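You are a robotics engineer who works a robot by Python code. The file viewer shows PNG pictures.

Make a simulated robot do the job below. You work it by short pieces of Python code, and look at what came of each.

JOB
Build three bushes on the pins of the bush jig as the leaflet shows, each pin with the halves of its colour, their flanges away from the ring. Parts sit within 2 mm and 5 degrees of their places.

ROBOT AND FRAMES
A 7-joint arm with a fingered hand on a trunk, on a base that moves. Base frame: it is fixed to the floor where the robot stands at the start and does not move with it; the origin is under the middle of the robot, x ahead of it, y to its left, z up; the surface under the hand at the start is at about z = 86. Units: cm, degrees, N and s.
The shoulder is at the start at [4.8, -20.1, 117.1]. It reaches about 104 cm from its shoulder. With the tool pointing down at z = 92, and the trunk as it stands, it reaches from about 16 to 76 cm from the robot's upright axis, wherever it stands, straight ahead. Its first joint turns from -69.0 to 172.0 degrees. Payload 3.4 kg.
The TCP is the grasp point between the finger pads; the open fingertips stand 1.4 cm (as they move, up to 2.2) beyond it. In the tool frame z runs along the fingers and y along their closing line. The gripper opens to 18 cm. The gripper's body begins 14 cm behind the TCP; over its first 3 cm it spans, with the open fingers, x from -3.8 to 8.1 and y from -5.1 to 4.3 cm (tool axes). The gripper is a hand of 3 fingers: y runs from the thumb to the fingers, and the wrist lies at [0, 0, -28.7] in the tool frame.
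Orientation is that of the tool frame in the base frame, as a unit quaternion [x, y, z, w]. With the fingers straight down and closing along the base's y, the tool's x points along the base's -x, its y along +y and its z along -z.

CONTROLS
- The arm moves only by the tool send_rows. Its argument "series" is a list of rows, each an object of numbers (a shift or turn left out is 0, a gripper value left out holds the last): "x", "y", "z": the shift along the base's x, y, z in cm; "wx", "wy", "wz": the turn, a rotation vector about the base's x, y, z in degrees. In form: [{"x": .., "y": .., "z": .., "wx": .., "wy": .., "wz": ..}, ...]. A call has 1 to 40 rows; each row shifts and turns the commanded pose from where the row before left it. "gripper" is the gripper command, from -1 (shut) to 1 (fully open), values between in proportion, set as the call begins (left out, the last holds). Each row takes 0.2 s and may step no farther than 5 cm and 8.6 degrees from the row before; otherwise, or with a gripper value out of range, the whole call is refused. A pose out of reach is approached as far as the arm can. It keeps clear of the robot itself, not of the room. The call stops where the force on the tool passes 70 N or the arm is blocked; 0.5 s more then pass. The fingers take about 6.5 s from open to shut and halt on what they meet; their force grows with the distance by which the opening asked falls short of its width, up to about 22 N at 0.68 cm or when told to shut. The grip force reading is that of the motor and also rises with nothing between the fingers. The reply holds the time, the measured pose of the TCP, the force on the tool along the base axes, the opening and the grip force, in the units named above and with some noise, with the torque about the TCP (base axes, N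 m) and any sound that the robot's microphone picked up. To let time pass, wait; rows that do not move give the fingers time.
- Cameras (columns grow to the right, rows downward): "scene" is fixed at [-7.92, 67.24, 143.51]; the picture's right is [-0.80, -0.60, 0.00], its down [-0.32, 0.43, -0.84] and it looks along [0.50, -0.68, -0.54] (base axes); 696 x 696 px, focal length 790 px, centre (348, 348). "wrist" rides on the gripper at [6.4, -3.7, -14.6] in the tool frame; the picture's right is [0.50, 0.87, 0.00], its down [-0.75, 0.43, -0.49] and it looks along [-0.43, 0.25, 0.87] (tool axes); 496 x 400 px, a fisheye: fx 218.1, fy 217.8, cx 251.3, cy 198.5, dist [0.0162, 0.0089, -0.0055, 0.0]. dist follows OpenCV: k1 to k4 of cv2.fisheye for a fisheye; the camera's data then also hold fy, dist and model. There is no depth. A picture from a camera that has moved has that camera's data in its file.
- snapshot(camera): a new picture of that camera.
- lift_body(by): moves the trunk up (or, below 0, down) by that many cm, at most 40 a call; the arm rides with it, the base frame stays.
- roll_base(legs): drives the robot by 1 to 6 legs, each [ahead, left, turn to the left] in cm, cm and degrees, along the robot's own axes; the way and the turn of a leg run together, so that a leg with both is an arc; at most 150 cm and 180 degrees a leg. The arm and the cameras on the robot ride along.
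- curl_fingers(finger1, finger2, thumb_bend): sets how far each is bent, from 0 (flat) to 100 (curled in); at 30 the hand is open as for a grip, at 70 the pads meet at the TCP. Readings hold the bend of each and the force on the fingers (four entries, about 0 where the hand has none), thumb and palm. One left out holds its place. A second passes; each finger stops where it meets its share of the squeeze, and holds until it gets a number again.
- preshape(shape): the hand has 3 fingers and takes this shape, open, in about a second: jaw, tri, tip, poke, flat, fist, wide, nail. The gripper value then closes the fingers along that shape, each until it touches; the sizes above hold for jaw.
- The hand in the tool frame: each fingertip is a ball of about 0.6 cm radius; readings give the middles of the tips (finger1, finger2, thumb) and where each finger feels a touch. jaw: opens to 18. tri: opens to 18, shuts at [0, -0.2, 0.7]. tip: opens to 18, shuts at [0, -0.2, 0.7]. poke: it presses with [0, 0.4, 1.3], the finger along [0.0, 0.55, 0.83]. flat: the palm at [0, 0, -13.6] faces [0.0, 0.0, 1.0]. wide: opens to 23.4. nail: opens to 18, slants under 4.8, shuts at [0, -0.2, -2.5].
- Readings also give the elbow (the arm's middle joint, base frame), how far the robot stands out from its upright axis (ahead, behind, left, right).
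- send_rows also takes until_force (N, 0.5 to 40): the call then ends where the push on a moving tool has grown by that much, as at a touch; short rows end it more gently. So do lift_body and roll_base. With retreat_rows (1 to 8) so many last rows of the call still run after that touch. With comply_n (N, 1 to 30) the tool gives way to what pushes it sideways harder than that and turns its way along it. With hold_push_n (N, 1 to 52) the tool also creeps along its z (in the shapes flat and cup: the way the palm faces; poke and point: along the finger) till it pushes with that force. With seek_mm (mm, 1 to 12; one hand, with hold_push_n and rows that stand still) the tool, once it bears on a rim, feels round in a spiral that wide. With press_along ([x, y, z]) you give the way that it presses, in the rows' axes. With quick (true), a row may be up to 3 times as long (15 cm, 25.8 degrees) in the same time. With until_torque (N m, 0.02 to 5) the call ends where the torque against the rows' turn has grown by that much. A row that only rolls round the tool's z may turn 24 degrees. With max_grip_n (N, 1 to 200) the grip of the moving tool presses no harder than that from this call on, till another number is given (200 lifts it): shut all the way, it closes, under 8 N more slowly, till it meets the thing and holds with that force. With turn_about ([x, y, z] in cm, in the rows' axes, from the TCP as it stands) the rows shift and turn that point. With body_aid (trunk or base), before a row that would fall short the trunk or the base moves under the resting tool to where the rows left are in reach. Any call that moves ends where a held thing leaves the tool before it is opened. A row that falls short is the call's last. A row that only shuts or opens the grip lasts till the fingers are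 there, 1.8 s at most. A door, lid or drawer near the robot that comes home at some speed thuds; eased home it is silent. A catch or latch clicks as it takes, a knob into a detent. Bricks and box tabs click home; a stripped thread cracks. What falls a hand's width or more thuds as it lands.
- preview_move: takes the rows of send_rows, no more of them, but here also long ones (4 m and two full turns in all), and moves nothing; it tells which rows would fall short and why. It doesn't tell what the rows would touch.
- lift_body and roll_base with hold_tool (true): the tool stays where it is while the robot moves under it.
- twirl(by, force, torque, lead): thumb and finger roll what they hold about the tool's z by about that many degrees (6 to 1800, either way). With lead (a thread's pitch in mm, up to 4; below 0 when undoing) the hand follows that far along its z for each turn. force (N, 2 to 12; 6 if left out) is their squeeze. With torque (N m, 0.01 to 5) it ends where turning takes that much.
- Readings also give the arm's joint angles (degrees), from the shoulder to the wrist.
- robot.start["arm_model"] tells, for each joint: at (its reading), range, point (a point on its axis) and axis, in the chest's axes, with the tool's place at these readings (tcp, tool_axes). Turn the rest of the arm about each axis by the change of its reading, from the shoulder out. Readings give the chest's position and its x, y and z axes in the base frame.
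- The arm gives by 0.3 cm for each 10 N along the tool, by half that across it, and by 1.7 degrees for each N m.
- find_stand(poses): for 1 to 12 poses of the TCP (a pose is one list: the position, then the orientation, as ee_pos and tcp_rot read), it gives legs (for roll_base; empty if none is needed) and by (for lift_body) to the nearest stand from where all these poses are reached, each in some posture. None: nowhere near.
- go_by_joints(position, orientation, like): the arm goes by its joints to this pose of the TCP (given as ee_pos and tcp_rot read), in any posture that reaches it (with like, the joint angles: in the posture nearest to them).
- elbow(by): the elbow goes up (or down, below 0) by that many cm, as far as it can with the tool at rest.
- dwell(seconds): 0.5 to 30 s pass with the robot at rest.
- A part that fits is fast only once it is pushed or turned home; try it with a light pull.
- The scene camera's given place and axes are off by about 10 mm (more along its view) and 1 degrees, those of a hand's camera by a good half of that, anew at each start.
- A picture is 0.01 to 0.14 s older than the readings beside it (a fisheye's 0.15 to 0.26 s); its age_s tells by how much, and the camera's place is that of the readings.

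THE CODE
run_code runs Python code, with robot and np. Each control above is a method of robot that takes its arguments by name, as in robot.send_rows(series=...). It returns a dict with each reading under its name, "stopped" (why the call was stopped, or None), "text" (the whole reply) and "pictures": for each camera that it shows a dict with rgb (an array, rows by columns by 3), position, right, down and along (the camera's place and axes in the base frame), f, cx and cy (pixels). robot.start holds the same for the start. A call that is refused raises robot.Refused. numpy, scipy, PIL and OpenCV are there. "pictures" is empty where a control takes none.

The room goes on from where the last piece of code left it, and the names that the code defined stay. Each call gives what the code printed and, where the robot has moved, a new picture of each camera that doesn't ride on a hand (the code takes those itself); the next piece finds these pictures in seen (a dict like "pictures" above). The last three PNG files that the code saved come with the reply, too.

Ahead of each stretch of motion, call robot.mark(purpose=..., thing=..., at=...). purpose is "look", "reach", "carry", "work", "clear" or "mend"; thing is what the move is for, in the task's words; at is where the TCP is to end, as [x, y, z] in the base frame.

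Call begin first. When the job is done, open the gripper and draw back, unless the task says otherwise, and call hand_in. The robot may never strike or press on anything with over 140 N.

Request:
begin()

```text
The code runs in /workdir/runs/start0.
clock: 0.0
ee_pos: [36.04, 24.2, 120.1]
tcp_rot: [0.0, 1.0, 0.0, -0.001]
force: [-0.2, -0.1, 0.3]
wrist_torque: [0.03, 0.03, 0.03]
finger_gap: 18.0
grasp_force: 0.1
shape: jaw
bend: [30.0, 30.0, 30.0]
finger forces: [0.1, 0.0, 0.0, 0.0, 0.0, 0.1]
fingertips: [[8.25, 4.84, 0.65], [-8.27, 4.88, 0.64], [-0.1, -9.56, 0.74]]
joint angles: [117.8, -13.0, -58.8, 87.1, 112.7, -115.1, 21.3]
elbow: [38.09, -8.91, 132.81]
trunk travel left (down, up): [-27.9, 26.4]
robot x, y, heading: [0.05, -0.16, 0.0]
stands out: [46.1, 25.5, 29.8, 27.2]
chest position: [3.23, -0.15, 117.28]
chest axes: [[0.9955, 0.0001, -0.0951], [0.0, 1.0, 0.0005], [0.0951, -0.0005, 0.9955]]
at 0 s; pictures: scene
```

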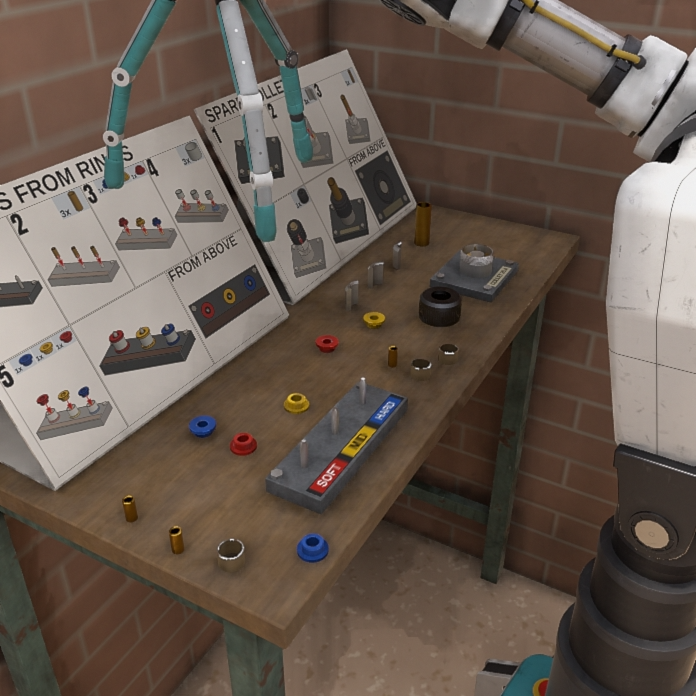

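```python
from PIL import Image
import cv2, json
print({k:v for k,v in robot.start.items() if k not in('pictures','text')})
s=robot.snapshot(camera='scene'); w=robot.snapshot(camera='wrist')
S0=s['pictures']['scene']; W0=w['pictures']['wrist']
print({k:v for k,v in S0.items() if k!='rgb'});print({k:v for k,v in W0.items() if k!='rgb'})
def crop(p,box,sc,name):
    a=p['rgb'] if isinstance(p,dict) else p
    im=Image.fromarray(np.asarray(a).astype(np.uint8)).crop(box)
    im=im.resize((int(im.width*sc),int(im.height*sc)),Image.BICUBIC); im.save(name)
crop(S0,(0,100,300,500),3,'a.png')
crop(W0,(0,0,496,400),2,'w.png')
crop(S0,(100,280,480,600),3,'b.png')
```

```text
{'stopped': None, 'clock': 0.0, 'ee_pos': [36.04, 24.2, 120.1], 'tcp_rot': [0.0, 1.0, 0.0, -0.001], 'force': [-0.2, -0.1, 0.3], 'wrist_torque': [0.03, 0.03, 0.03], 'finger_gap': 18.0, 'grasp_force': 0.1, 'shape': 'jaw', 'bend': [30.0, 30.0, 30.0], 'finger forces': [0.1, 0.0, 0.0, 0.0, 0.0, 0.1], 'fingertips': [[8.25, 4.84, 0.65], [-8.27, 4.88, 0.64], [-0.1, -9.56, 0.74]], 'joint angles': [117.8, -13.0, -58.8, 87.1, 112.7, -115.1, 21.3], 'elbow': [38.09, -8.91, 132.81], 'trunk travel left (down, up)': [-27.9, 26.4], 'robot x, y, heading': [0.05, -0.16, 0.0], 'stands out': [46.1, 25.5, 29.8, 27.2], 'chest position': [3.23, -0.15, 117.28], 'chest axes': [[0.9955, 0.0001, -0.0951], [0.0, 1.0, 0.0005], [0.0951, -0.0005, 0.9955]], 'arm_model': {'at': [117.79, -13.02, -58.75, 87.07, 112.72, -115.13, 21.34], 'range': [[-66.0, 170.0], [-23.0, 147.0], [-147.0, 147.0], [2.0, 144.0], [-164.0, 164.0], [-115.0, 115.0], [-172.0, 172.0]], 'point': [[1.62, -12.54, 0.04], [1.62, -20.03, 0.04], [11.56, -17.43, 5.32], [33.41, -8.68, 18.81], [32.04, 1.49, 24.65], [29.29, 24.28, 34.67], [29.82, 24.28, 29.2]], 'axis': [[-0.0001, -1.0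, 0.0005], [0.4691, -0.0005, -0.8832], [0.8605, 0.2254, 0.4569], [-0.2978, -0.505, 0.8101], [-0.3688, 0.8436, 0.3903], [0.9272, 0.3634, 0.0907], [0.0975, -0.0004, -0.9952]], 'slides': [False, False, False, False, False, False, False], 'tcp': [32.09, 24.27, 6.09], 'tool_axes': [[-0.9952, 0.0005, -0.0975], [0.0006, 1.0, -0.0004], [0.0975, -0.0004, -0.9952]]}}
{'position': array([ -7.92,  67.24, 143.51]), 'right': array([-0.8034, -0.5955,  0.    ]), 'down': array([-0.3206,  0.4324, -0.8428]), 'along': array([ 0.5019, -0.677 , -0.5383]), 'f': 790.5, 'cx': 348.0, 'cy': 348.0, 'age_s': 0.119}
{'position': array([ 29.64,  20.42, 134.73]), 'right': array([-0.4991,  0.8666,  0.0016]), 'down': array([0.7545, 0.4336, 0.4926]), 'along': array([ 0.4262,  0.2471, -0.8702]), 'f': 218.1, 'cx': 251.3, 'cy': 198.5, 'fy': 217.8, 'dist': array([ 0.0162,  0.0089, -0.0055,  0.    ]), 'model': 'fisheye', 'age_s': 0.186}
at 0 s; pictures: a.png, w.png, b.png
```

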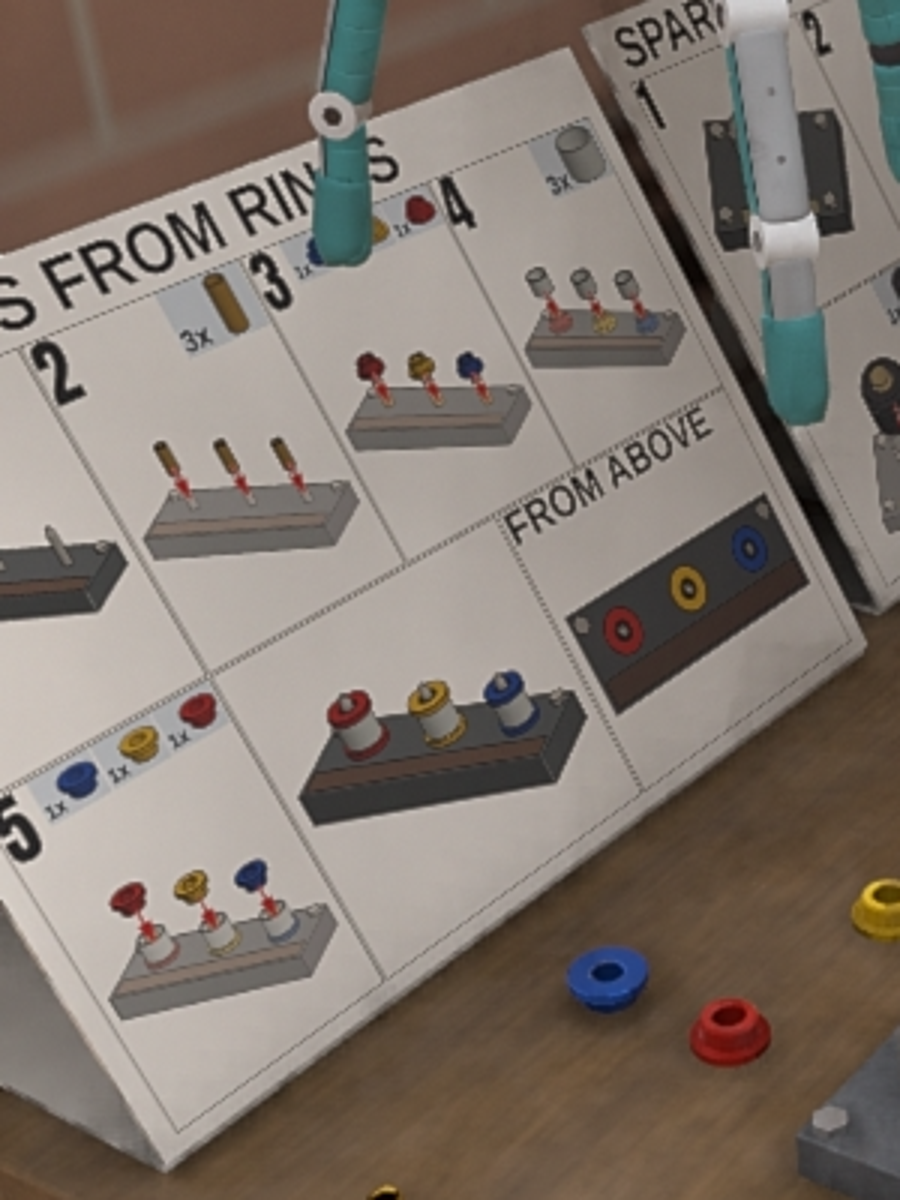

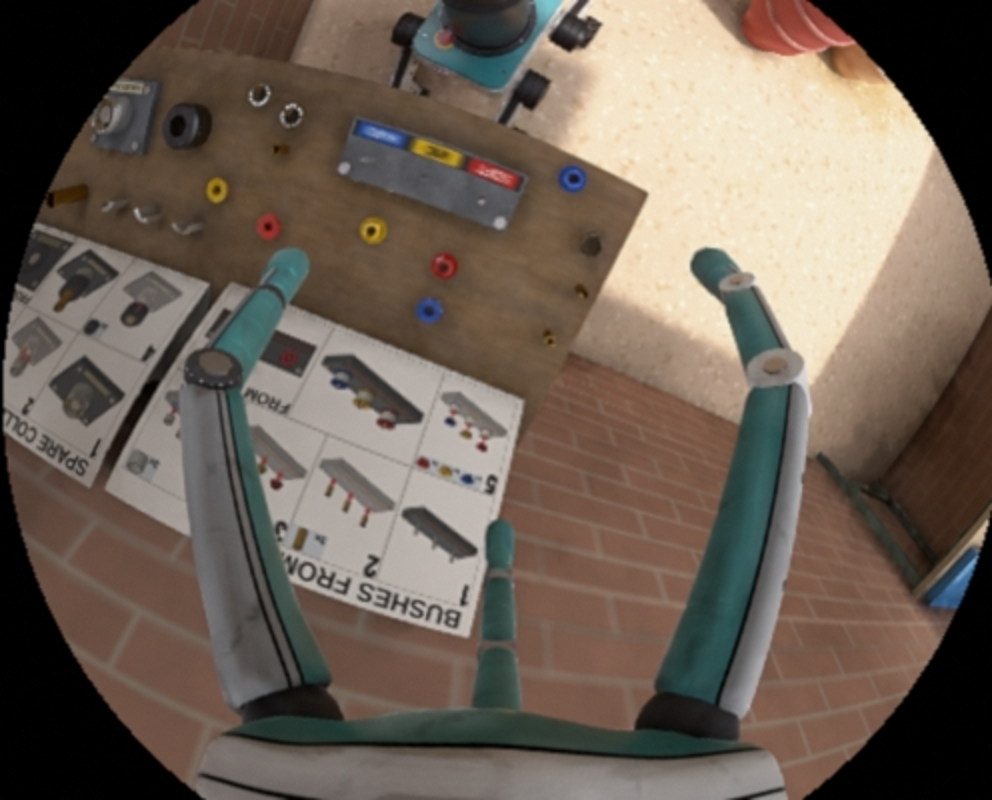

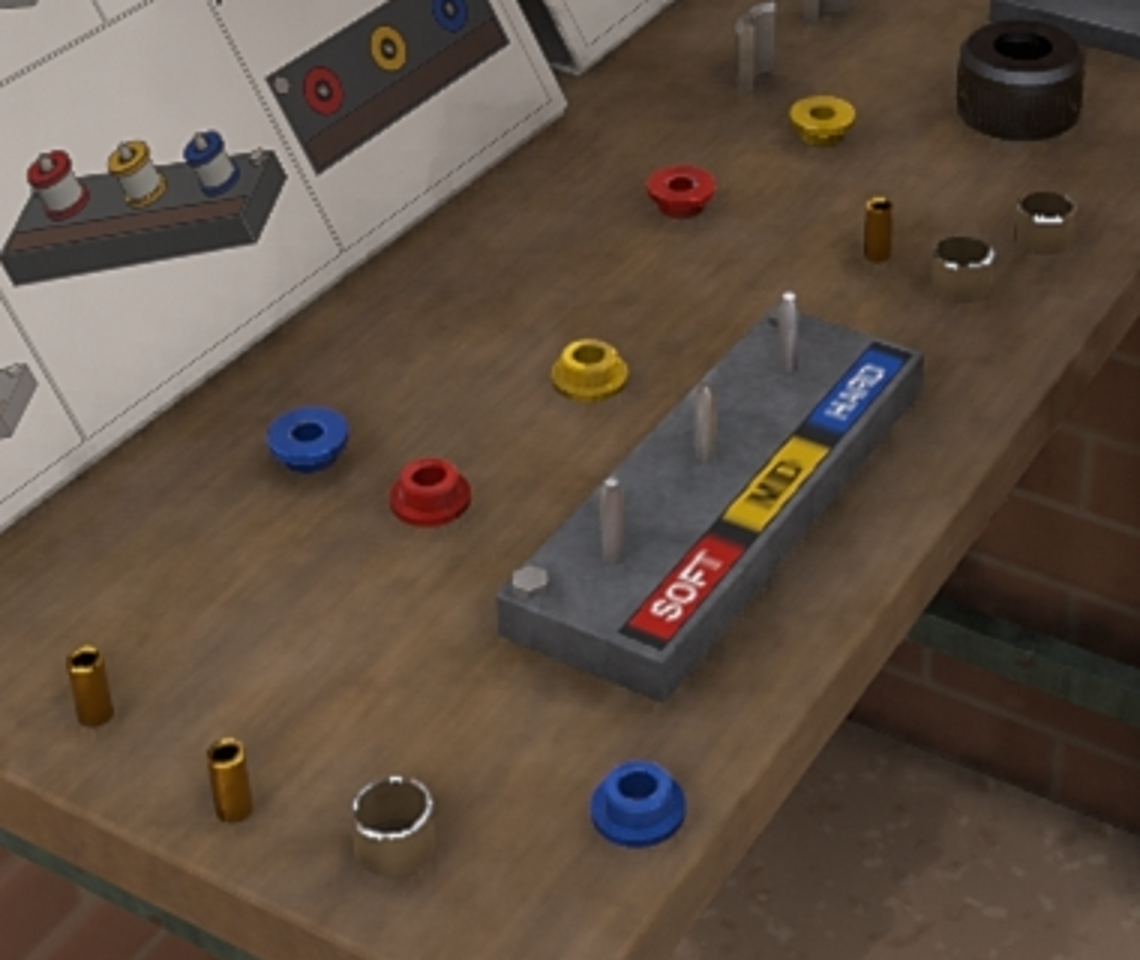

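```python
from scipy.spatial.transform import Rotation as Rot
def snap(cam,n=4):
    ps=[]
    for i in range(n):
        r=robot.snapshot(camera=cam); ps.append(r['pictures'][cam])
    p=dict(ps[-1]); p['rgb']=np.mean([q['rgb'].astype(float) for q in ps],0)
    for k in('position','right','down','along'): p[k]=np.mean([q[k] for q in ps],0)
    p['r']={k:v for k,v in r.items() if k not in('pictures','text')}
    return p
S0=snap('scene',8); W0=snap('wrist',8)
print(W0['r'])
def ray(p,u,v):
    if p.get('model')=='fisheye':
        K=np.array([[p['f'],0,p['cx']],[0,p['fy'],p['cy']],[0,0,1]])
        x,y=cv2.fisheye.undistortPoints(np.array([[[u,v]]],float),K,np.array(p['dist'],float))[0,0]
    else: x,y=(u-p['cx'])/p['f'],(v-p['cy'])/p['f']
    d=x*p['right']+y*p['down']+p['along']; return d/np.linalg.norm(d)
def onz(p,u,v,z):
    d=ray(p,u,v); return p['position']+d*(z-p['position'][2])/d[2]
def proj(p,X):
    X=np.atleast_2d(np.array(X,float))-p['position']
    c=np.stack([X@p['right'],X@p['down'],X@p['along']],1)
    if p.get('model')=='fisheye':
        r=np.hypot(c[:,0],c[:,1])+1e-12; th=np.arctan2(r,c[:,2]); k=p['dist']
        td=th*(1+k[0]*th**2+k[1]*th**4+k[2]*th**6+k[3]*th**8)
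        return np.stack([p['f']*td*c[:,0]/r+p['cx'],p['fy']*td*c[:,1]/r+p['cy']],1)
    return np.stack([p['f']*c[:,0]/c[:,2]+p['cx'],p['f']*c[:,1]/c[:,2]+p['cy']],1)
def tiles(p,cs,h,sc,name,cols=4):
    a=Image.fromarray(np.clip(p['rgb'],0,255).astype(np.uint8))
    n=len(cs); rows=(n+cols-1)//cols; T=2*h*sc
    out=Image.new('RGB',(cols*T,rows*T))
    for i,(u,v) in enumerate(cs):
        out.paste(a.crop((u-h,v-h,u+h,v+h)).resize((T,T),Image.BICUBIC),((i%cols)*T,(i//cols)*T))
    out.save(name)
px=dict(s1=(129,508),s2=(176,540),s3=(392,356),r1=(231,555),r2=(421,369),r3=(448,354),Lr=(243,444),Ly=(296,403),Lb=(312,548),Ur=(327,344),Uy=(374,320),Ub=(202,427),pr=(304,454),py=(335,421),pb=(363,391))
tiles(S0,list(px.values()),20,7,'a.png')
for k,(u,v) in px.items(): print(k,onz(S0,u,v,87).round(1))
crop(W0,(100,20,340,200),5,'w.png')
crop(S0,(20,130,240,300),5,'b.png')
```

```text
{'stopped': None, 'taken': ''}
s1 [44.7 33.4 87. ]
s2 [37.6 33.6 87. ]
s3 [39.  -5.7 87. ]
r1 [32.1 31.8 87. ]
r2 [34.3 -5.4 87. ]
r3 [ 33.4 -10.5  87. ]
Lr [42.3 19.1 87. ]
Ly [42.5  9.7 87. ]
Lb [26.5 26.6 87. ]
Ur [47.6 -3.  87. ]
Uy [ 46.2 -11.9  87. ]
Ub [48.2 19.7 87. ]
pr [35.8 16.4 87. ]
py [36.6  9.7 87. ]
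pb [37.5  2.9 87. ]
at 0 s; pictures: a.png, w.png, b.png
```

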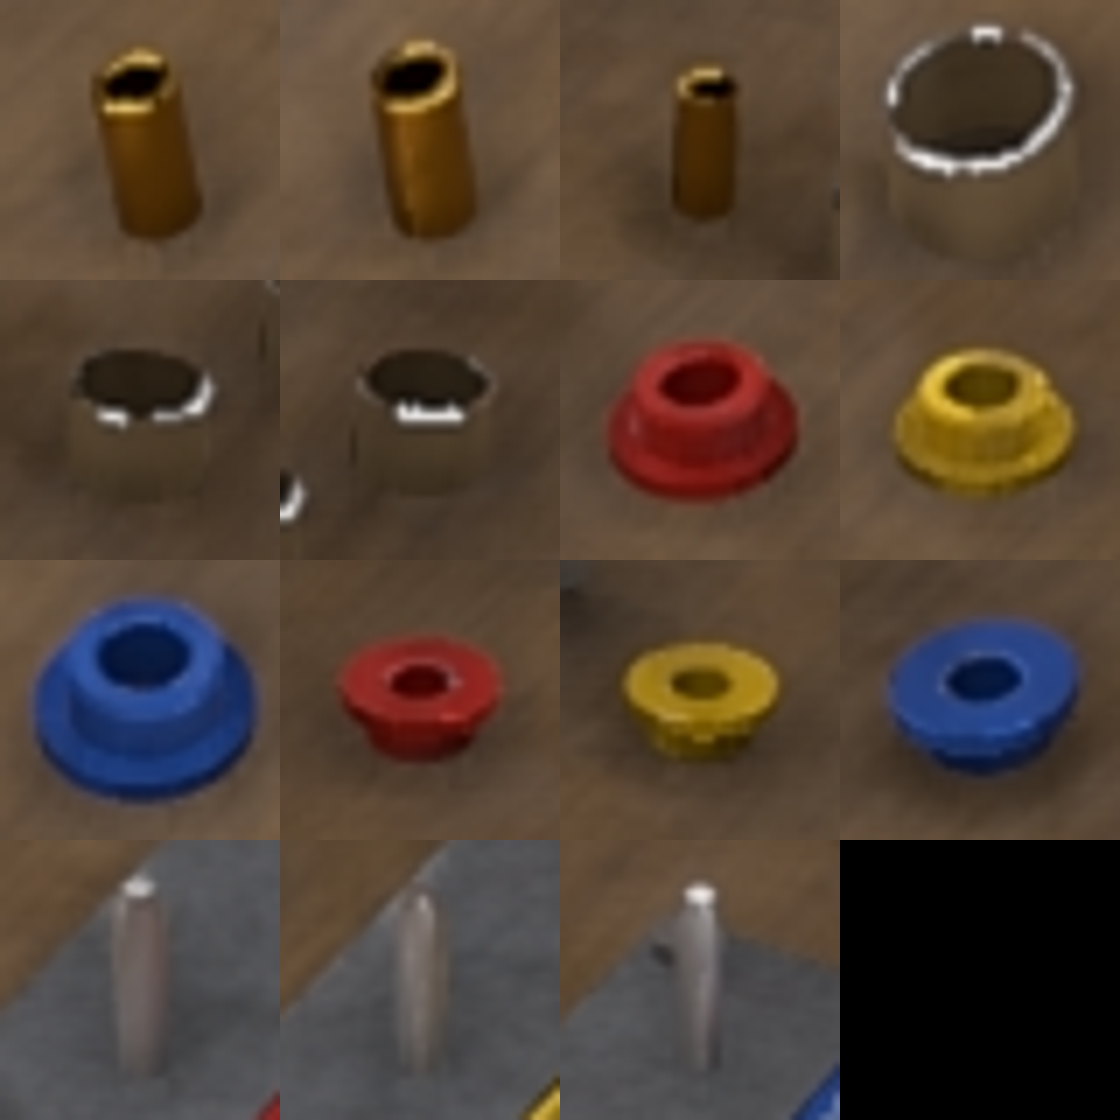

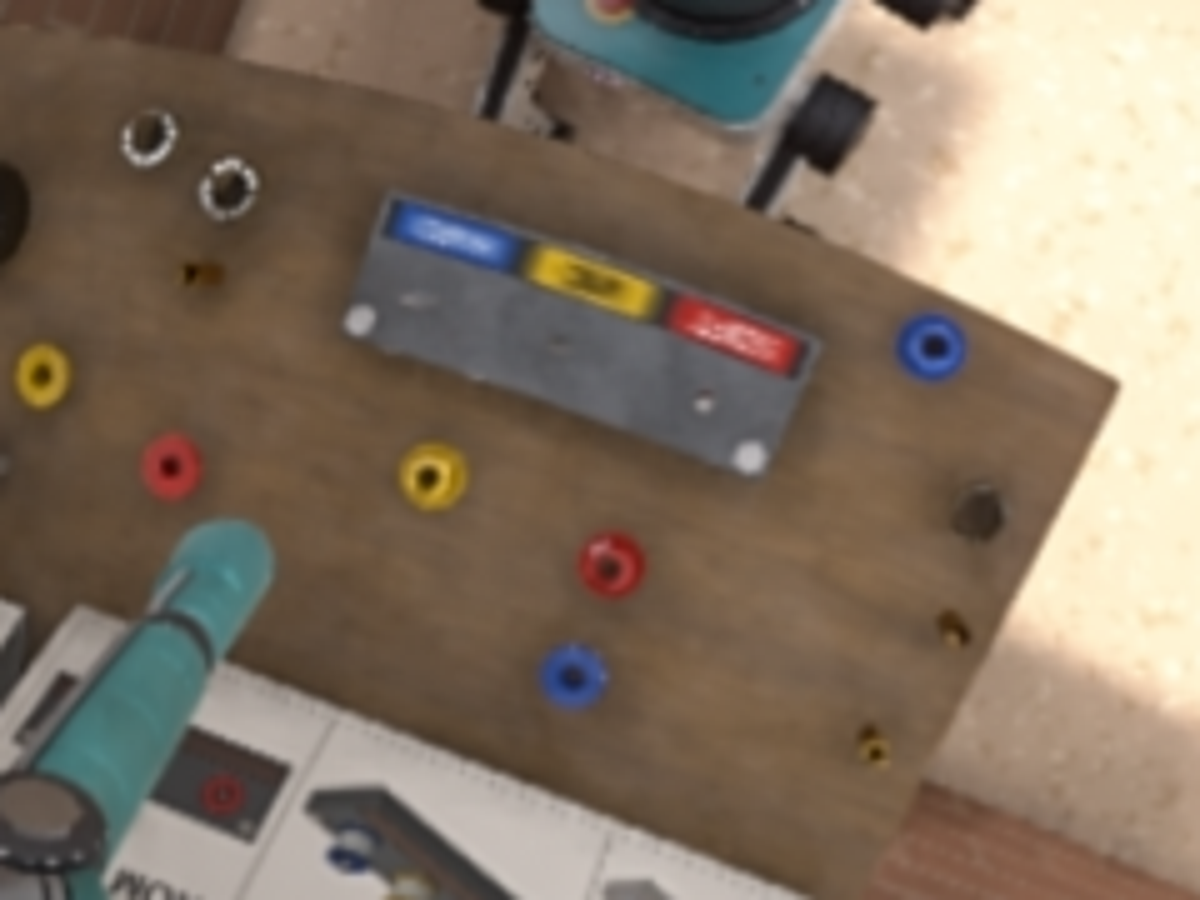

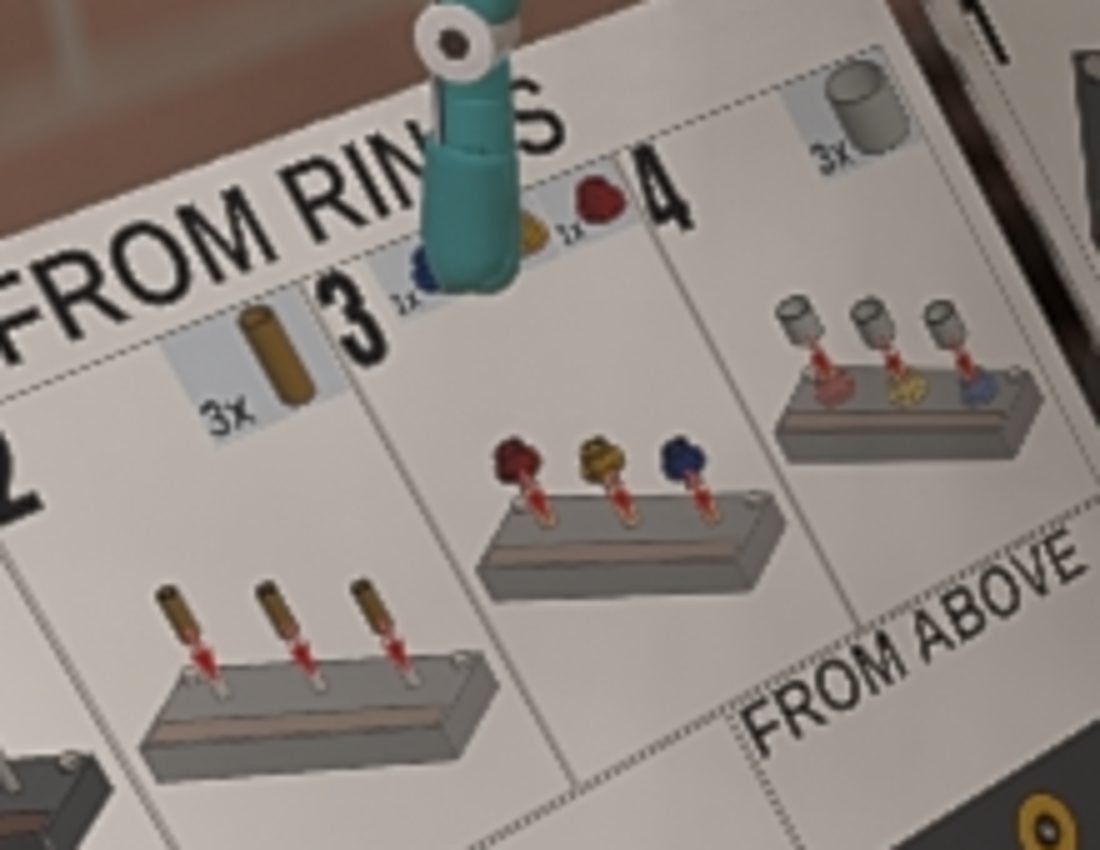

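```python
from PIL import ImageDraw
st=robot.start
def pose(r): return np.array(r['ee_pos'],float), Rot.from_quat(r['tcp_rot']).as_matrix()
def tipsW(r):
    t,R=pose(r); return t+np.array(r['fingertips'])@R.T
def tiles(p,cs,h,sc,name,cols=4,pts=None,curves=None,gain=1.0):
    a=Image.fromarray(np.clip(p['rgb']*gain,0,255).astype(np.uint8))
    n=len(cs); cols=min(cols,n); rows=(n+cols-1)//cols; T=2*h*sc
    out=Image.new('RGB',(cols*T,rows*T))
    for i,(u,v) in enumerate(cs):
        u=int(round(u));v=int(round(v))
        im=a.crop((u-h,v-h,u+h,v+h)).resize((T,T),Image.BICUBIC); d=ImageDraw.Draw(im)
        f=lambda q:((q[0]+.5-(u-h))*sc,(q[1]+.5-(v-h))*sc)
        if pts is not None:
            for q in pts:
                x,y=f(q); d.ellipse((x-1.5,y-1.5,x+1.5,y+1.5),fill=(255,0,255))
        if curves is not None:
            for c in curves: d.line([f(q) for q in c],fill=(0,255,0),width=1)
        d.text((2,2),f"{u-h},{v-h}",fill=(255,255,255))
        out.paste(im,((i%cols)*T,(i//cols)*T))
    if name: out.save(name)
    return out
def ballc(p,X,r=0.6):
    d=np.array(X)-p['position']; d/=np.linalg.norm(d); a=np.cross(d,[0,0,1.]);a/=np.linalg.norm(a);b=np.cross(d,a)
    t=np.linspace(0,2*np.pi,40); return proj(p,np.array(X)+r*(np.outer(np.cos(t),a)+np.outer(np.sin(t),b)))
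T=tipsW(st)
o1=tiles(S0,proj(S0,T),30,6,None,pts=proj(S0,T),curves=[ballc(S0,x) for x in T])
o2=tiles(W0,proj(W0,T),30,6,None,pts=proj(W0,T),curves=[ballc(W0,x) for x in T])
def vstack(ims,name):
    o=Image.new('RGB',(max(i.width for i in ims),sum(i.height for i in ims)));y=0
    for i in ims: o.paste(i,(0,y));y+=i.height
    o.save(name)
vstack([o1,o2],'a.png')
print(robot.snapshot(camera='wrist')['text'])
```

```text
taken
at 0 s; pictures: a.png
```

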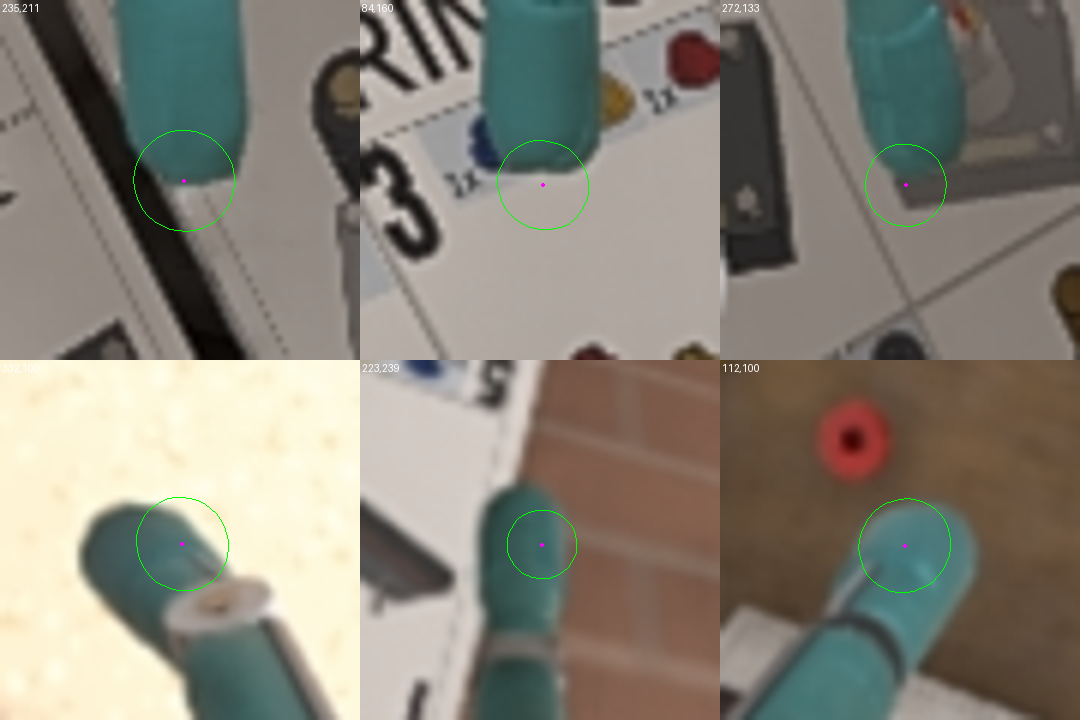

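```python
wpx=dict(s1=(274,169),s2=(290,145),s3=(140,74),r1=(295,122),r2=(145,57),r3=(129,47),Lr=(222,133),Ly=(186,115),Lb=(286,89),Ur=(134,113),Uy=(108,95),Ub=(214,155),pr=(240,100),py=(211,88),pb=(183,79))
tiles(W0,list(wpx.values()),12,11,'w.png')
tiles(S0,[px[k] for k in('Lb','Ub','r1','s2')],20,14,'a.png',cols=2,gain=1.5)
def Ryaw(yaw): return Rot.from_euler('z',yaw,degrees=True)*Rot.from_quat([0,1,0,0])
for yaw in (0,35,-25):
    ps=[[*onz(S0,*px[k],87)[:2],89,*Ryaw(yaw).as_quat()] for k in ('s1','s2','s3','r1','r3','Lb','Uy','Ub','pr','pb')]
    ps=[[float(x) for x in p] for p in ps]
    print(yaw,robot.find_stand(poses=ps)['text'])
rows=[];cur=np.array(st['ee_pos'])
for i,k in enumerate(('s2','pr','s1','py','s3','pb','Lb','pb','r1','r3','Uy','Ub')):
    q=np.array([*onz(S0,*px[k],87)[:2],97]);d=q-cur;cur=q
    rows+= [dict(x=float(d[0]),y=float(d[1]),z=float(d[2]),wz=35 if i==0 else 0)]
print(robot.preview_move(series=rows)['text'])
```

```text
0 legs: [[0.0, 7.5, 0.0]]
by: 0.0
35 legs: [[0.0, 7.5, 0.0]]
by: 0.0
-25 legs: [[0.0, 7.5, 0.0]]
by: -10.0
would fall short: row 10 (row 10: joint 1, 4 at its end (1 is at the shoulder); short by 4.6 cm and 0.0 degrees; another posture of the arm reaches the last pose; with body_aid the robot looks for a place from which the rows are in reach)
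fingertips at the last pose, as now bent (base frame): [[38.5, 18.9, 96.4], [52.1, 28.4, 96.4], [53.6, 11.8, 96.4]]
at 0 s; pictures: scene, w.png, a.png
```

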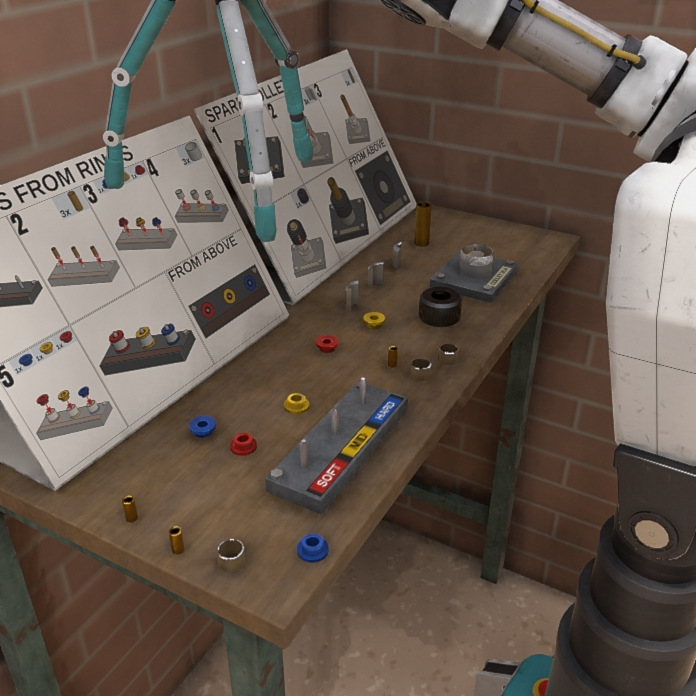

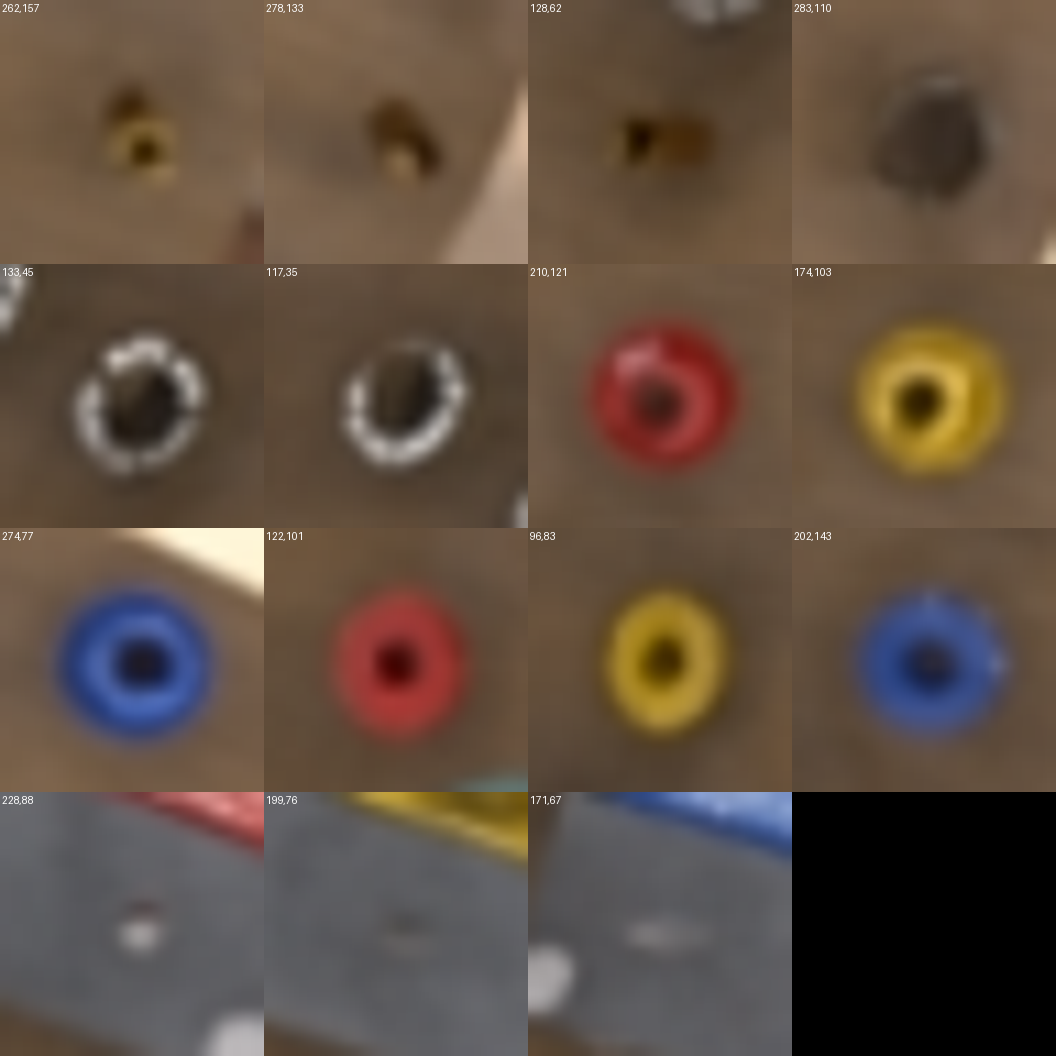

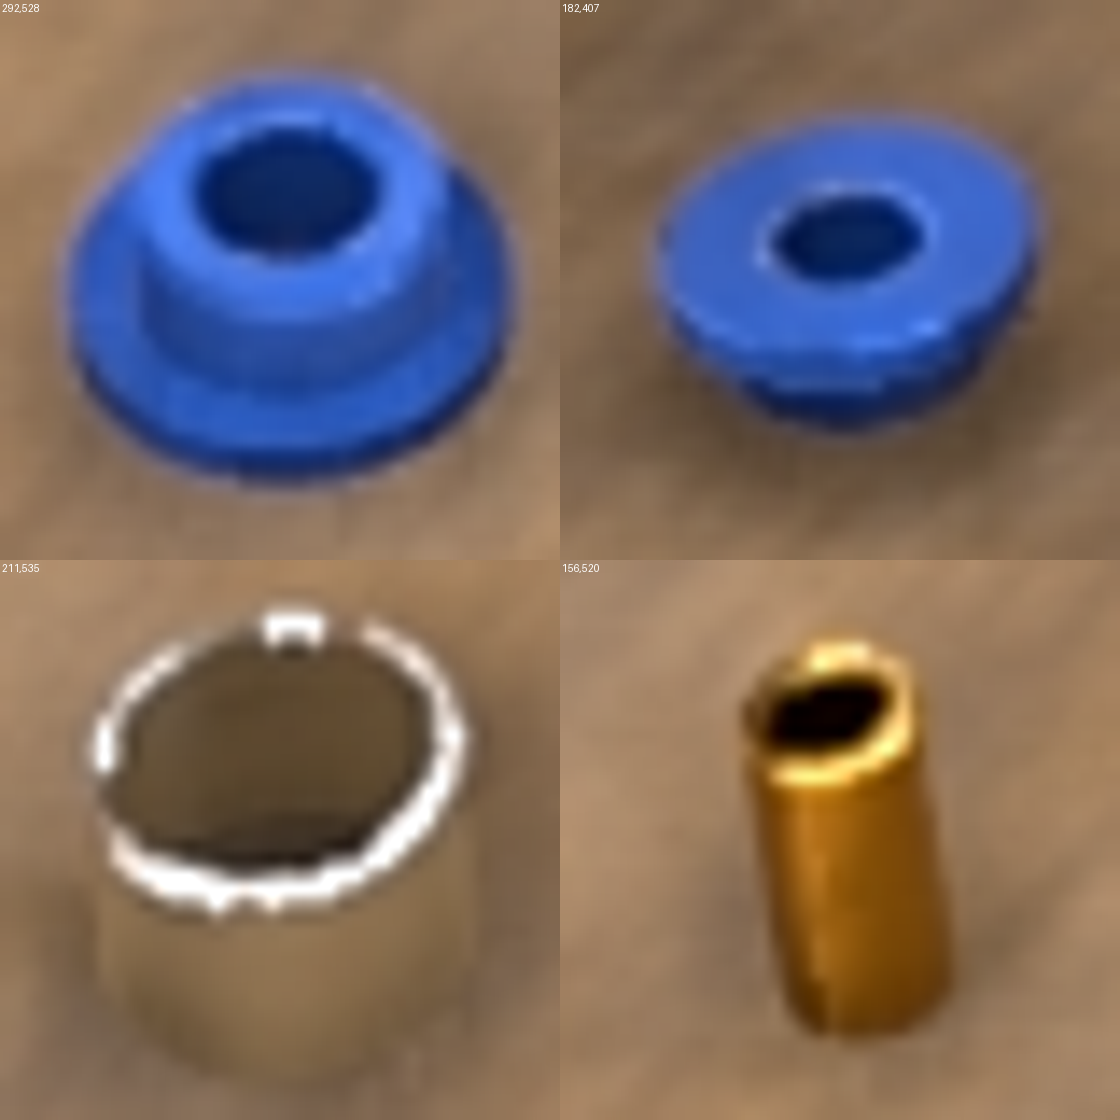

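```python
from scipy.optimize import least_squares, minimize
am=st['arm_model']; AX=np.array(am['axis']);PT=np.array(am['point']);Q0=np.array(am['at']);RG=np.array(am['range'])
def fk(q,cp=np.array(st['chest position']),ca=np.array(st['chest axes'])):
    R=np.eye(3);t=np.zeros(3);pts=[]
    for i in range(7):
        pts.append(R@PT[i]+t)
        Ri=Rot.from_rotvec(AX[i]/np.linalg.norm(AX[i])*np.radians(q[i]-Q0[i])).as_matrix()
        t=t+R@(PT[i]-Ri@PT[i]);R=R@Ri
    C=np.array(ca).T
    return C@(R@np.array(am['tcp'])+t)+cp, C@R@np.array(am['tool_axes']).T, np.array(pts)@C.T+cp
print(fk(Q0))
def margin(P,yaw,off=(0,0,0)):
    Rt=Ryaw(yaw).as_matrix()
    def eq(x):
        p,R,_=fk(x[:7]); return np.r_[p+np.array(off)-P,30*Rot.from_matrix(R@Rt.T).as_rotvec()]
    r=minimize(lambda x:-x[7],np.r_[Q0,0],constraints=[dict(type='eq',fun=eq),dict(type='ineq',fun=lambda x:np.r_[x[:7]-RG[:,0]-x[7],RG[:,1]-x[:7]-x[7]])],method='SLSQP',options=dict(maxiter=60))
    return r.x.round(0)
for off in[(0,0,0),(-7,4,0)]:
  print(off)
  for k in('s1','s3','r2','r3','Lb','Uy','pr','pb'):
    print(k,margin(np.array([*onz(S0,*px[k],87)[:2],94]),35,off))
for yaw in (35,0,-25,70):
  for tgt in ('r3','r2'):
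    rows=[];cur=np.array(st['ee_pos']);y0=0
    for k,z,y in (('s2',90,35),('pr',96,35),('pb',96,35),(tgt,94,yaw),(tgt,88.5,yaw)):
        q=np.array([*onz(S0,*px[k],87)[:2],z]);d=q-cur;cur=q
        rows+= [dict(x=float(d[0]),y=float(d[1]),z=float(d[2]),wz=y-y0)];y0=y
    r=robot.preview_move(series=rows);print(yaw,tgt,r['text'].split('\n')[0])
print(r.keys())
```

```text
(array([ 35.754754,  24.120164, 120.302971]), array([[-9.99993850e-01,  5.59260000e-04,  2.41773000e-03],
       [ 4.49230000e-04,  1.00000026e+00,  1.07350000e-04],
       [-2.41748000e-03,  4.47400000e-05, -9.99994050e-01]]), array([[  4.846514, -12.689858, 117.159488],
       [  4.846514, -20.179858, 117.155743],
       [ 15.243912, -17.581504, 121.467989],
       [ 38.278486,  -8.836064, 132.823724],
       [ 37.470035,   1.330879, 138.772816],
       [ 35.685312,  24.115594, 149.020646],
       [ 35.69273 ,  24.118382, 143.524858]]))
(0, 0, 0)
s1 [103. -22. -88.  75.  97. -91. -28.   1.]
s3 [103.  40. -87. 141. 100. -91. -24.   3.]
r2 [101.  39. -82. 148. 102. -92. -16.  -4.]
r3 [ 144.   40. -124.  152.  110.  -60.  -29.   -8.]
Lb [109. -15. -88. 113. 102. -83.   2.   8.]
Uy [ 126.   43. -114.  131.  106.  -74.  -44.   13.]
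pr [ 126.    1. -103.  120.  113.  -65.  -15.   24.]
pb [109.  25. -92. 135. 102. -84. -16.   9.]
(-7, 4, 0)
s1 [102. -17. -89.  70.  96. -92. -37.   6.]
s3 [ 124.   41. -111.  131.  105.  -75.  -41.   13.]
r2 [112.  45. -96. 139. 102. -85. -32.   5.]
r3 [ 156.   30. -145.  142.  119.  -47.  -51.    2.]
Lb [106.  -6. -88. 114. 100. -86.  -6.  17.]
Uy [ 129.   41. -122.  119.  109.  -72.  -58.   25.]
pr [ 129.    5. -110.  116.  116.  -63.  -27.   28.]
pb [ 119.   29. -105.  128.  105.  -76.  -31.   16.]
35 r3 would fall short: row 4, 5 (row 4: joint 1, 4 at its end (1 is at the shoulder); short by 2.4 cm and 0.0 degrees; another posture of the arm reaches the last pose; with body_aid the robot looks for a place from which the rows are in reach)
35 r2 every row is in reach
0 r3 would fall short: row 4, 5 (row 4: joint 1, 4 at its end (1 is at the shoulder); short by 2.7 cm and 6.0 degrees; another posture of the arm reaches the last pose; with body_aid the robot looks for a place from which the rows are in reach)
0 r2 every row is in reach
-25 r3 would fall short: row 4, 5 (row 4: joint 1, 4 at its end (1 is at the shoulder); short by 2.8 cm and 12.0 degrees; another posture of the arm reaches the last pose; with body_aid the robot looks for a place from which the rows are in reach)
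-25 r2 every row is in reach
70 r3 would fall short: row 4, 5 (row 4: joint 1, 4 at its end (1 is at the shoulder); short by 2.7 cm and 6.0 degrees; another posture of the arm reaches the last pose; with body_aid the robot looks for a place from which the rows are in reach)
70 r2 every row is in reach
dict_keys(['stopped', 'text', 'every row is in reach', 'fingertips at the last pose, as now bent (base frame)', 'pictures'])
at 0 s; pictures: scene
```

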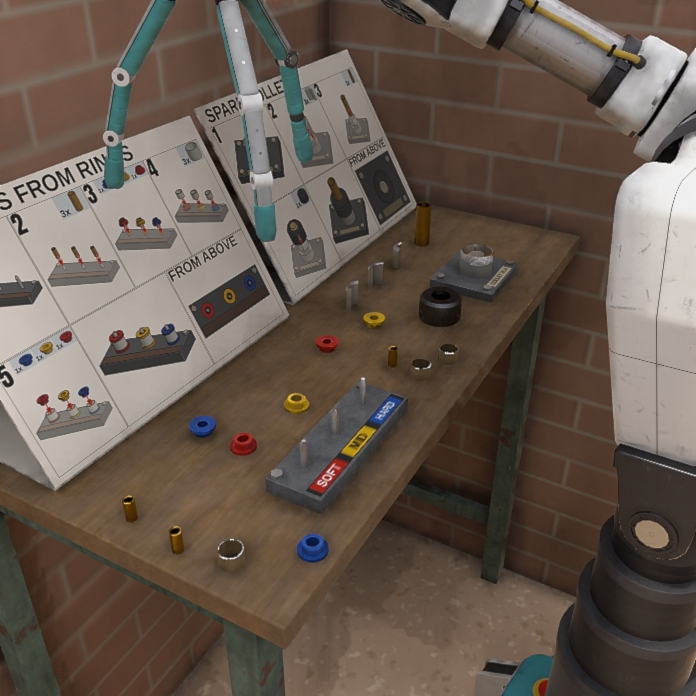

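```python
for off in[(0,0,-12),(0,0,-20),(-10,0,0),(-10,4,0),(-13,3,0),(-10,2,-8)]:
  print(off,[(k,int(margin(np.array([*onz(S0,*px[k],87)[:2],z]),35,off)[7])) for k,z in(('s1',95),('s2',95),('r1',95),('r2',89),('r3',89),('r3',95),('Lb',95),('Uy',95),('pb',95))])
crop(W0,(130,0,400,110),4,'w.png')
for uv in[(400,5),(380,15),(425,30),(300,15),(265,45),(203,15)]: print(uv,onz(W0,*uv,0).round(0))
print(onz(S0,580,600,0),onz(S0,490,580,0))
```

```text
(0, 0, -12) [('s1', 0), ('s2', 1), ('r1', 4), ('r2', 0), ('r3', -3), ('r3', 3), ('Lb', 11), ('Uy', 21), ('pb', 19)]
(0, 0, -20) [('s1', -3), ('s2', 0), ('r1', 4), ('r2', 9), ('r3', 4), ('r3', 12), ('Lb', 12), ('Uy', 24), ('pb', 26)]
(-10, 0, 0) [('s1', -6), ('s2', 0), ('r1', 5), ('r2', 12), ('r3', 7), ('r3', 9), ('Lb', 12), ('Uy', 32), ('pb', 26)]
(-10, 4, 0) [('s1', 3), ('s2', 7), ('r1', 11), ('r2', 9), ('r3', 6), ('r3', 8), ('Lb', 18), ('Uy', 31), ('pb', 23)]
(-13, 3, 0) [('s1', -3), ('s2', 4), ('r1', 9), ('r2', 15), ('r3', 12), ('r3', 13), ('Lb', 17), ('Uy', 36), ('pb', 28)]
(-10, 2, -8) [('s1', -3), ('s2', 3), ('r1', 8), ('r2', 13), ('r3', 9), ('r3', 13), ('Lb', 16), ('Uy', 33), ('pb', 28)]
(400, 5) [-80.  70.   0.]
(380, 15) [-60.  63.   0.]
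(425, 30) [-81.  96.   0.]
(300, 15) [-24.  22.   0.]
(265, 45) [ 4. 15.  0.]
(203, 15) [  4. -26.   0.]
[ 21.22959717 -59.72311135   0.        ] [ 40.21044678 -52.78290709   0.        ]
at 0 s; pictures: w.png
```

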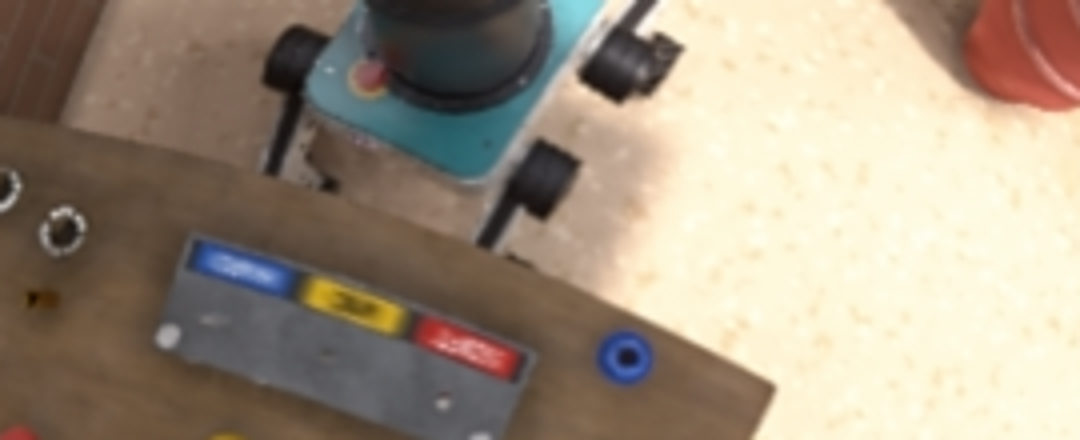

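```python
for off in[(-9,7,0),(-8,9,0),(-10,9,0),(-5,10,0)]:
  print(off,[(k,int(margin(np.array([*onz(S0,*px[k],87)[:2],z]),35,off)[7])) for k,z in(('s1',95),('s2',95),('r1',95),('r2',89),('r3',89),('r3',95),('s3',95),('Uy',95),('pb',95))])
  print(margin(np.array([33.4,-10.5,89]),35,off),margin(np.array([44.7,33.4,89]),35,off))
```

```text
(-9, 7, 0) [('s1', 10), ('s2', 12), ('r1', 16), ('r2', 7), ('r3', 3), ('r3', 5), ('s3', 16), ('Uy', 29), ('pb', 18)]
[ 84.  58. -77. 140.  89. -97. -43.   4.] [ 96. -13. -90.  73.  91. -90. -39.  10.]
(-8, 9, 0) [('s1', 14), ('s2', 16), ('r1', 18), ('r2', 4), ('r3', -1504), ('r3', -340), ('s3', 14), ('Uy', 27), ('pb', 15)]
[ 213.  174. -193.  139.   39. -161.  -78.  -46.] [ 96.  -9. -90.  80.  91. -90. -36.  14.]
(-10, 9, 0) [('s1', 13), ('s2', 15), ('r1', 19), ('r2', 8), ('r3', -85), ('r3', 6), ('s3', 18), ('Uy', 31), ('pb', 19)]
[ 215.  181. -170.  132.  161. -200.   29.  -85.] [ 96. -10. -90.  76.  91. -90. -39.  13.]
(-5, 10, 0) [('s1', 17), ('s2', 17), ('r1', 20), ('r2', -1), ('r3', -150), ('r3', -2), ('s3', 9), ('Uy', 21), ('pb', 9)]
[  34.  -28.   18.  147.  104. -214.  -22.  -99.] [ 96.  -6. -90.  88.  91. -90. -30.  17.]
at 0 s; pictures: none, as the robot has not moved
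```

```python
LOG=[]
def brief(r,tag=''):
    global last
    last=r; LOG.append({k:v for k,v in r.items() if k not in('pictures',)})
    t,R=pose(r); tp=np.array(r['fingertips'])
    print(tag,'t',r['clock'],'pos',r['ee_pos'],'rot',(Rot.from_matrix(R)*Ryaw(0).inv()).as_rotvec(degrees=True).round(2),'F',r['force'],'gap',r['finger_gap'],'gf',r['grasp_force'],'ff',r['finger forces'],'tips',tp.tolist(),'stop',r['stopped'])
    known={'stopped','clock','ee_pos','tcp_rot','force','wrist_torque','finger_gap','grasp_force','shape','bend','finger forces','fingertips','joint angles','elbow','trunk travel left (down, up)','robot x, y, heading','stands out','chest position','chest axes','text','pictures'}
    ex={k:v for k,v in r.items() if k not in known}
    if ex: print('   ',ex)
robot.mark(purpose='reach',thing='first brass sleeve',at=[26.0,31.2,120.1])
r=robot.roll_base(legs=[[-10,7,0]]); brief(r); print(r['text'])
S1=snap('scene',6);W1=snap('wrist',6);W1['r']=S1['r']=LOG[-1];W0['r']=S0['r']={k:v for k,v in st.items() if k!='pictures'}
crop(W1,(0,0,496,400),2,'w.png')
rows=[];cur=np.array(r['ee_pos'])
for i,(k,z) in enumerate((('s2',89),('pr',96),('s1',89),('py',96),('s3',89),('pb',96),('Lb',89),('pb',96),('r1',89),('r3',94),('r3',88.5),('pb',96),('Uy',89),('Ub',89))):
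    q=np.array([*onz(S0,*px[k],87)[:2],z]);d=q-cur;cur=q
    rows+= [dict(x=float(d[0]),y=float(d[1]),z=float(d[2]),wz=35 if i==0 else 0)]
print(robot.preview_move(series=rows)['text'])
```

```text
t 1.9 pos [25.85, 30.99, 120.06] rot [0.   0.23 0.11] F [0.0, -0.1, 0.4] gap 18.0 gf 0.1 ff [0.0, 0.1, 0.0, 0.0, 0.0, 0.1] tips [[8.25, 4.84, 0.65], [-8.27, 4.88, 0.64], [-0.1, -9.56, 0.74]] stop None
clock: 1.9
ee_pos: [25.85, 30.99, 120.06]
tcp_rot: [-0.001, 1.0, 0.0, -0.002]
force: [0.0, -0.1, 0.4]
wrist_torque: [0.02, -0.02, 0.02]
finger_gap: 18.0
grasp_force: 0.1
shape: jaw
bend: [30.0, 30.0, 30.0]
finger forces: [0.0, 0.1, 0.0, 0.0, 0.0, 0.1]
fingertips: [[8.25, 4.84, 0.65], [-8.27, 4.88, 0.64], [-0.1, -9.56, 0.74]]
joint angles: [117.8, -13.0, -58.7, 87.1, 112.8, -115.2, 21.3]
elbow: [28.19, -2.01, 132.57]
trunk travel left (down, up): [-27.9, 26.4]
robot x, y, heading: [-10.01, 6.61, 0.1]
stands out: [46.1, 28.0, 29.8, 27.2]
chest position: [-6.92, 6.79, 117.24]
chest axes: [[0.9955, 0.002, -0.0951], [-0.0019, 1.0, 0.0003], [0.0951, -0.0001, 0.9955]]
every row is in reach
fingertips at the last pose, as now bent (base frame): [[38.5, 18.9, 88.4], [52.1, 28.5, 88.4], [53.6, 11.9, 88.4]]
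at 2 s; pictures: scene, w.png
```

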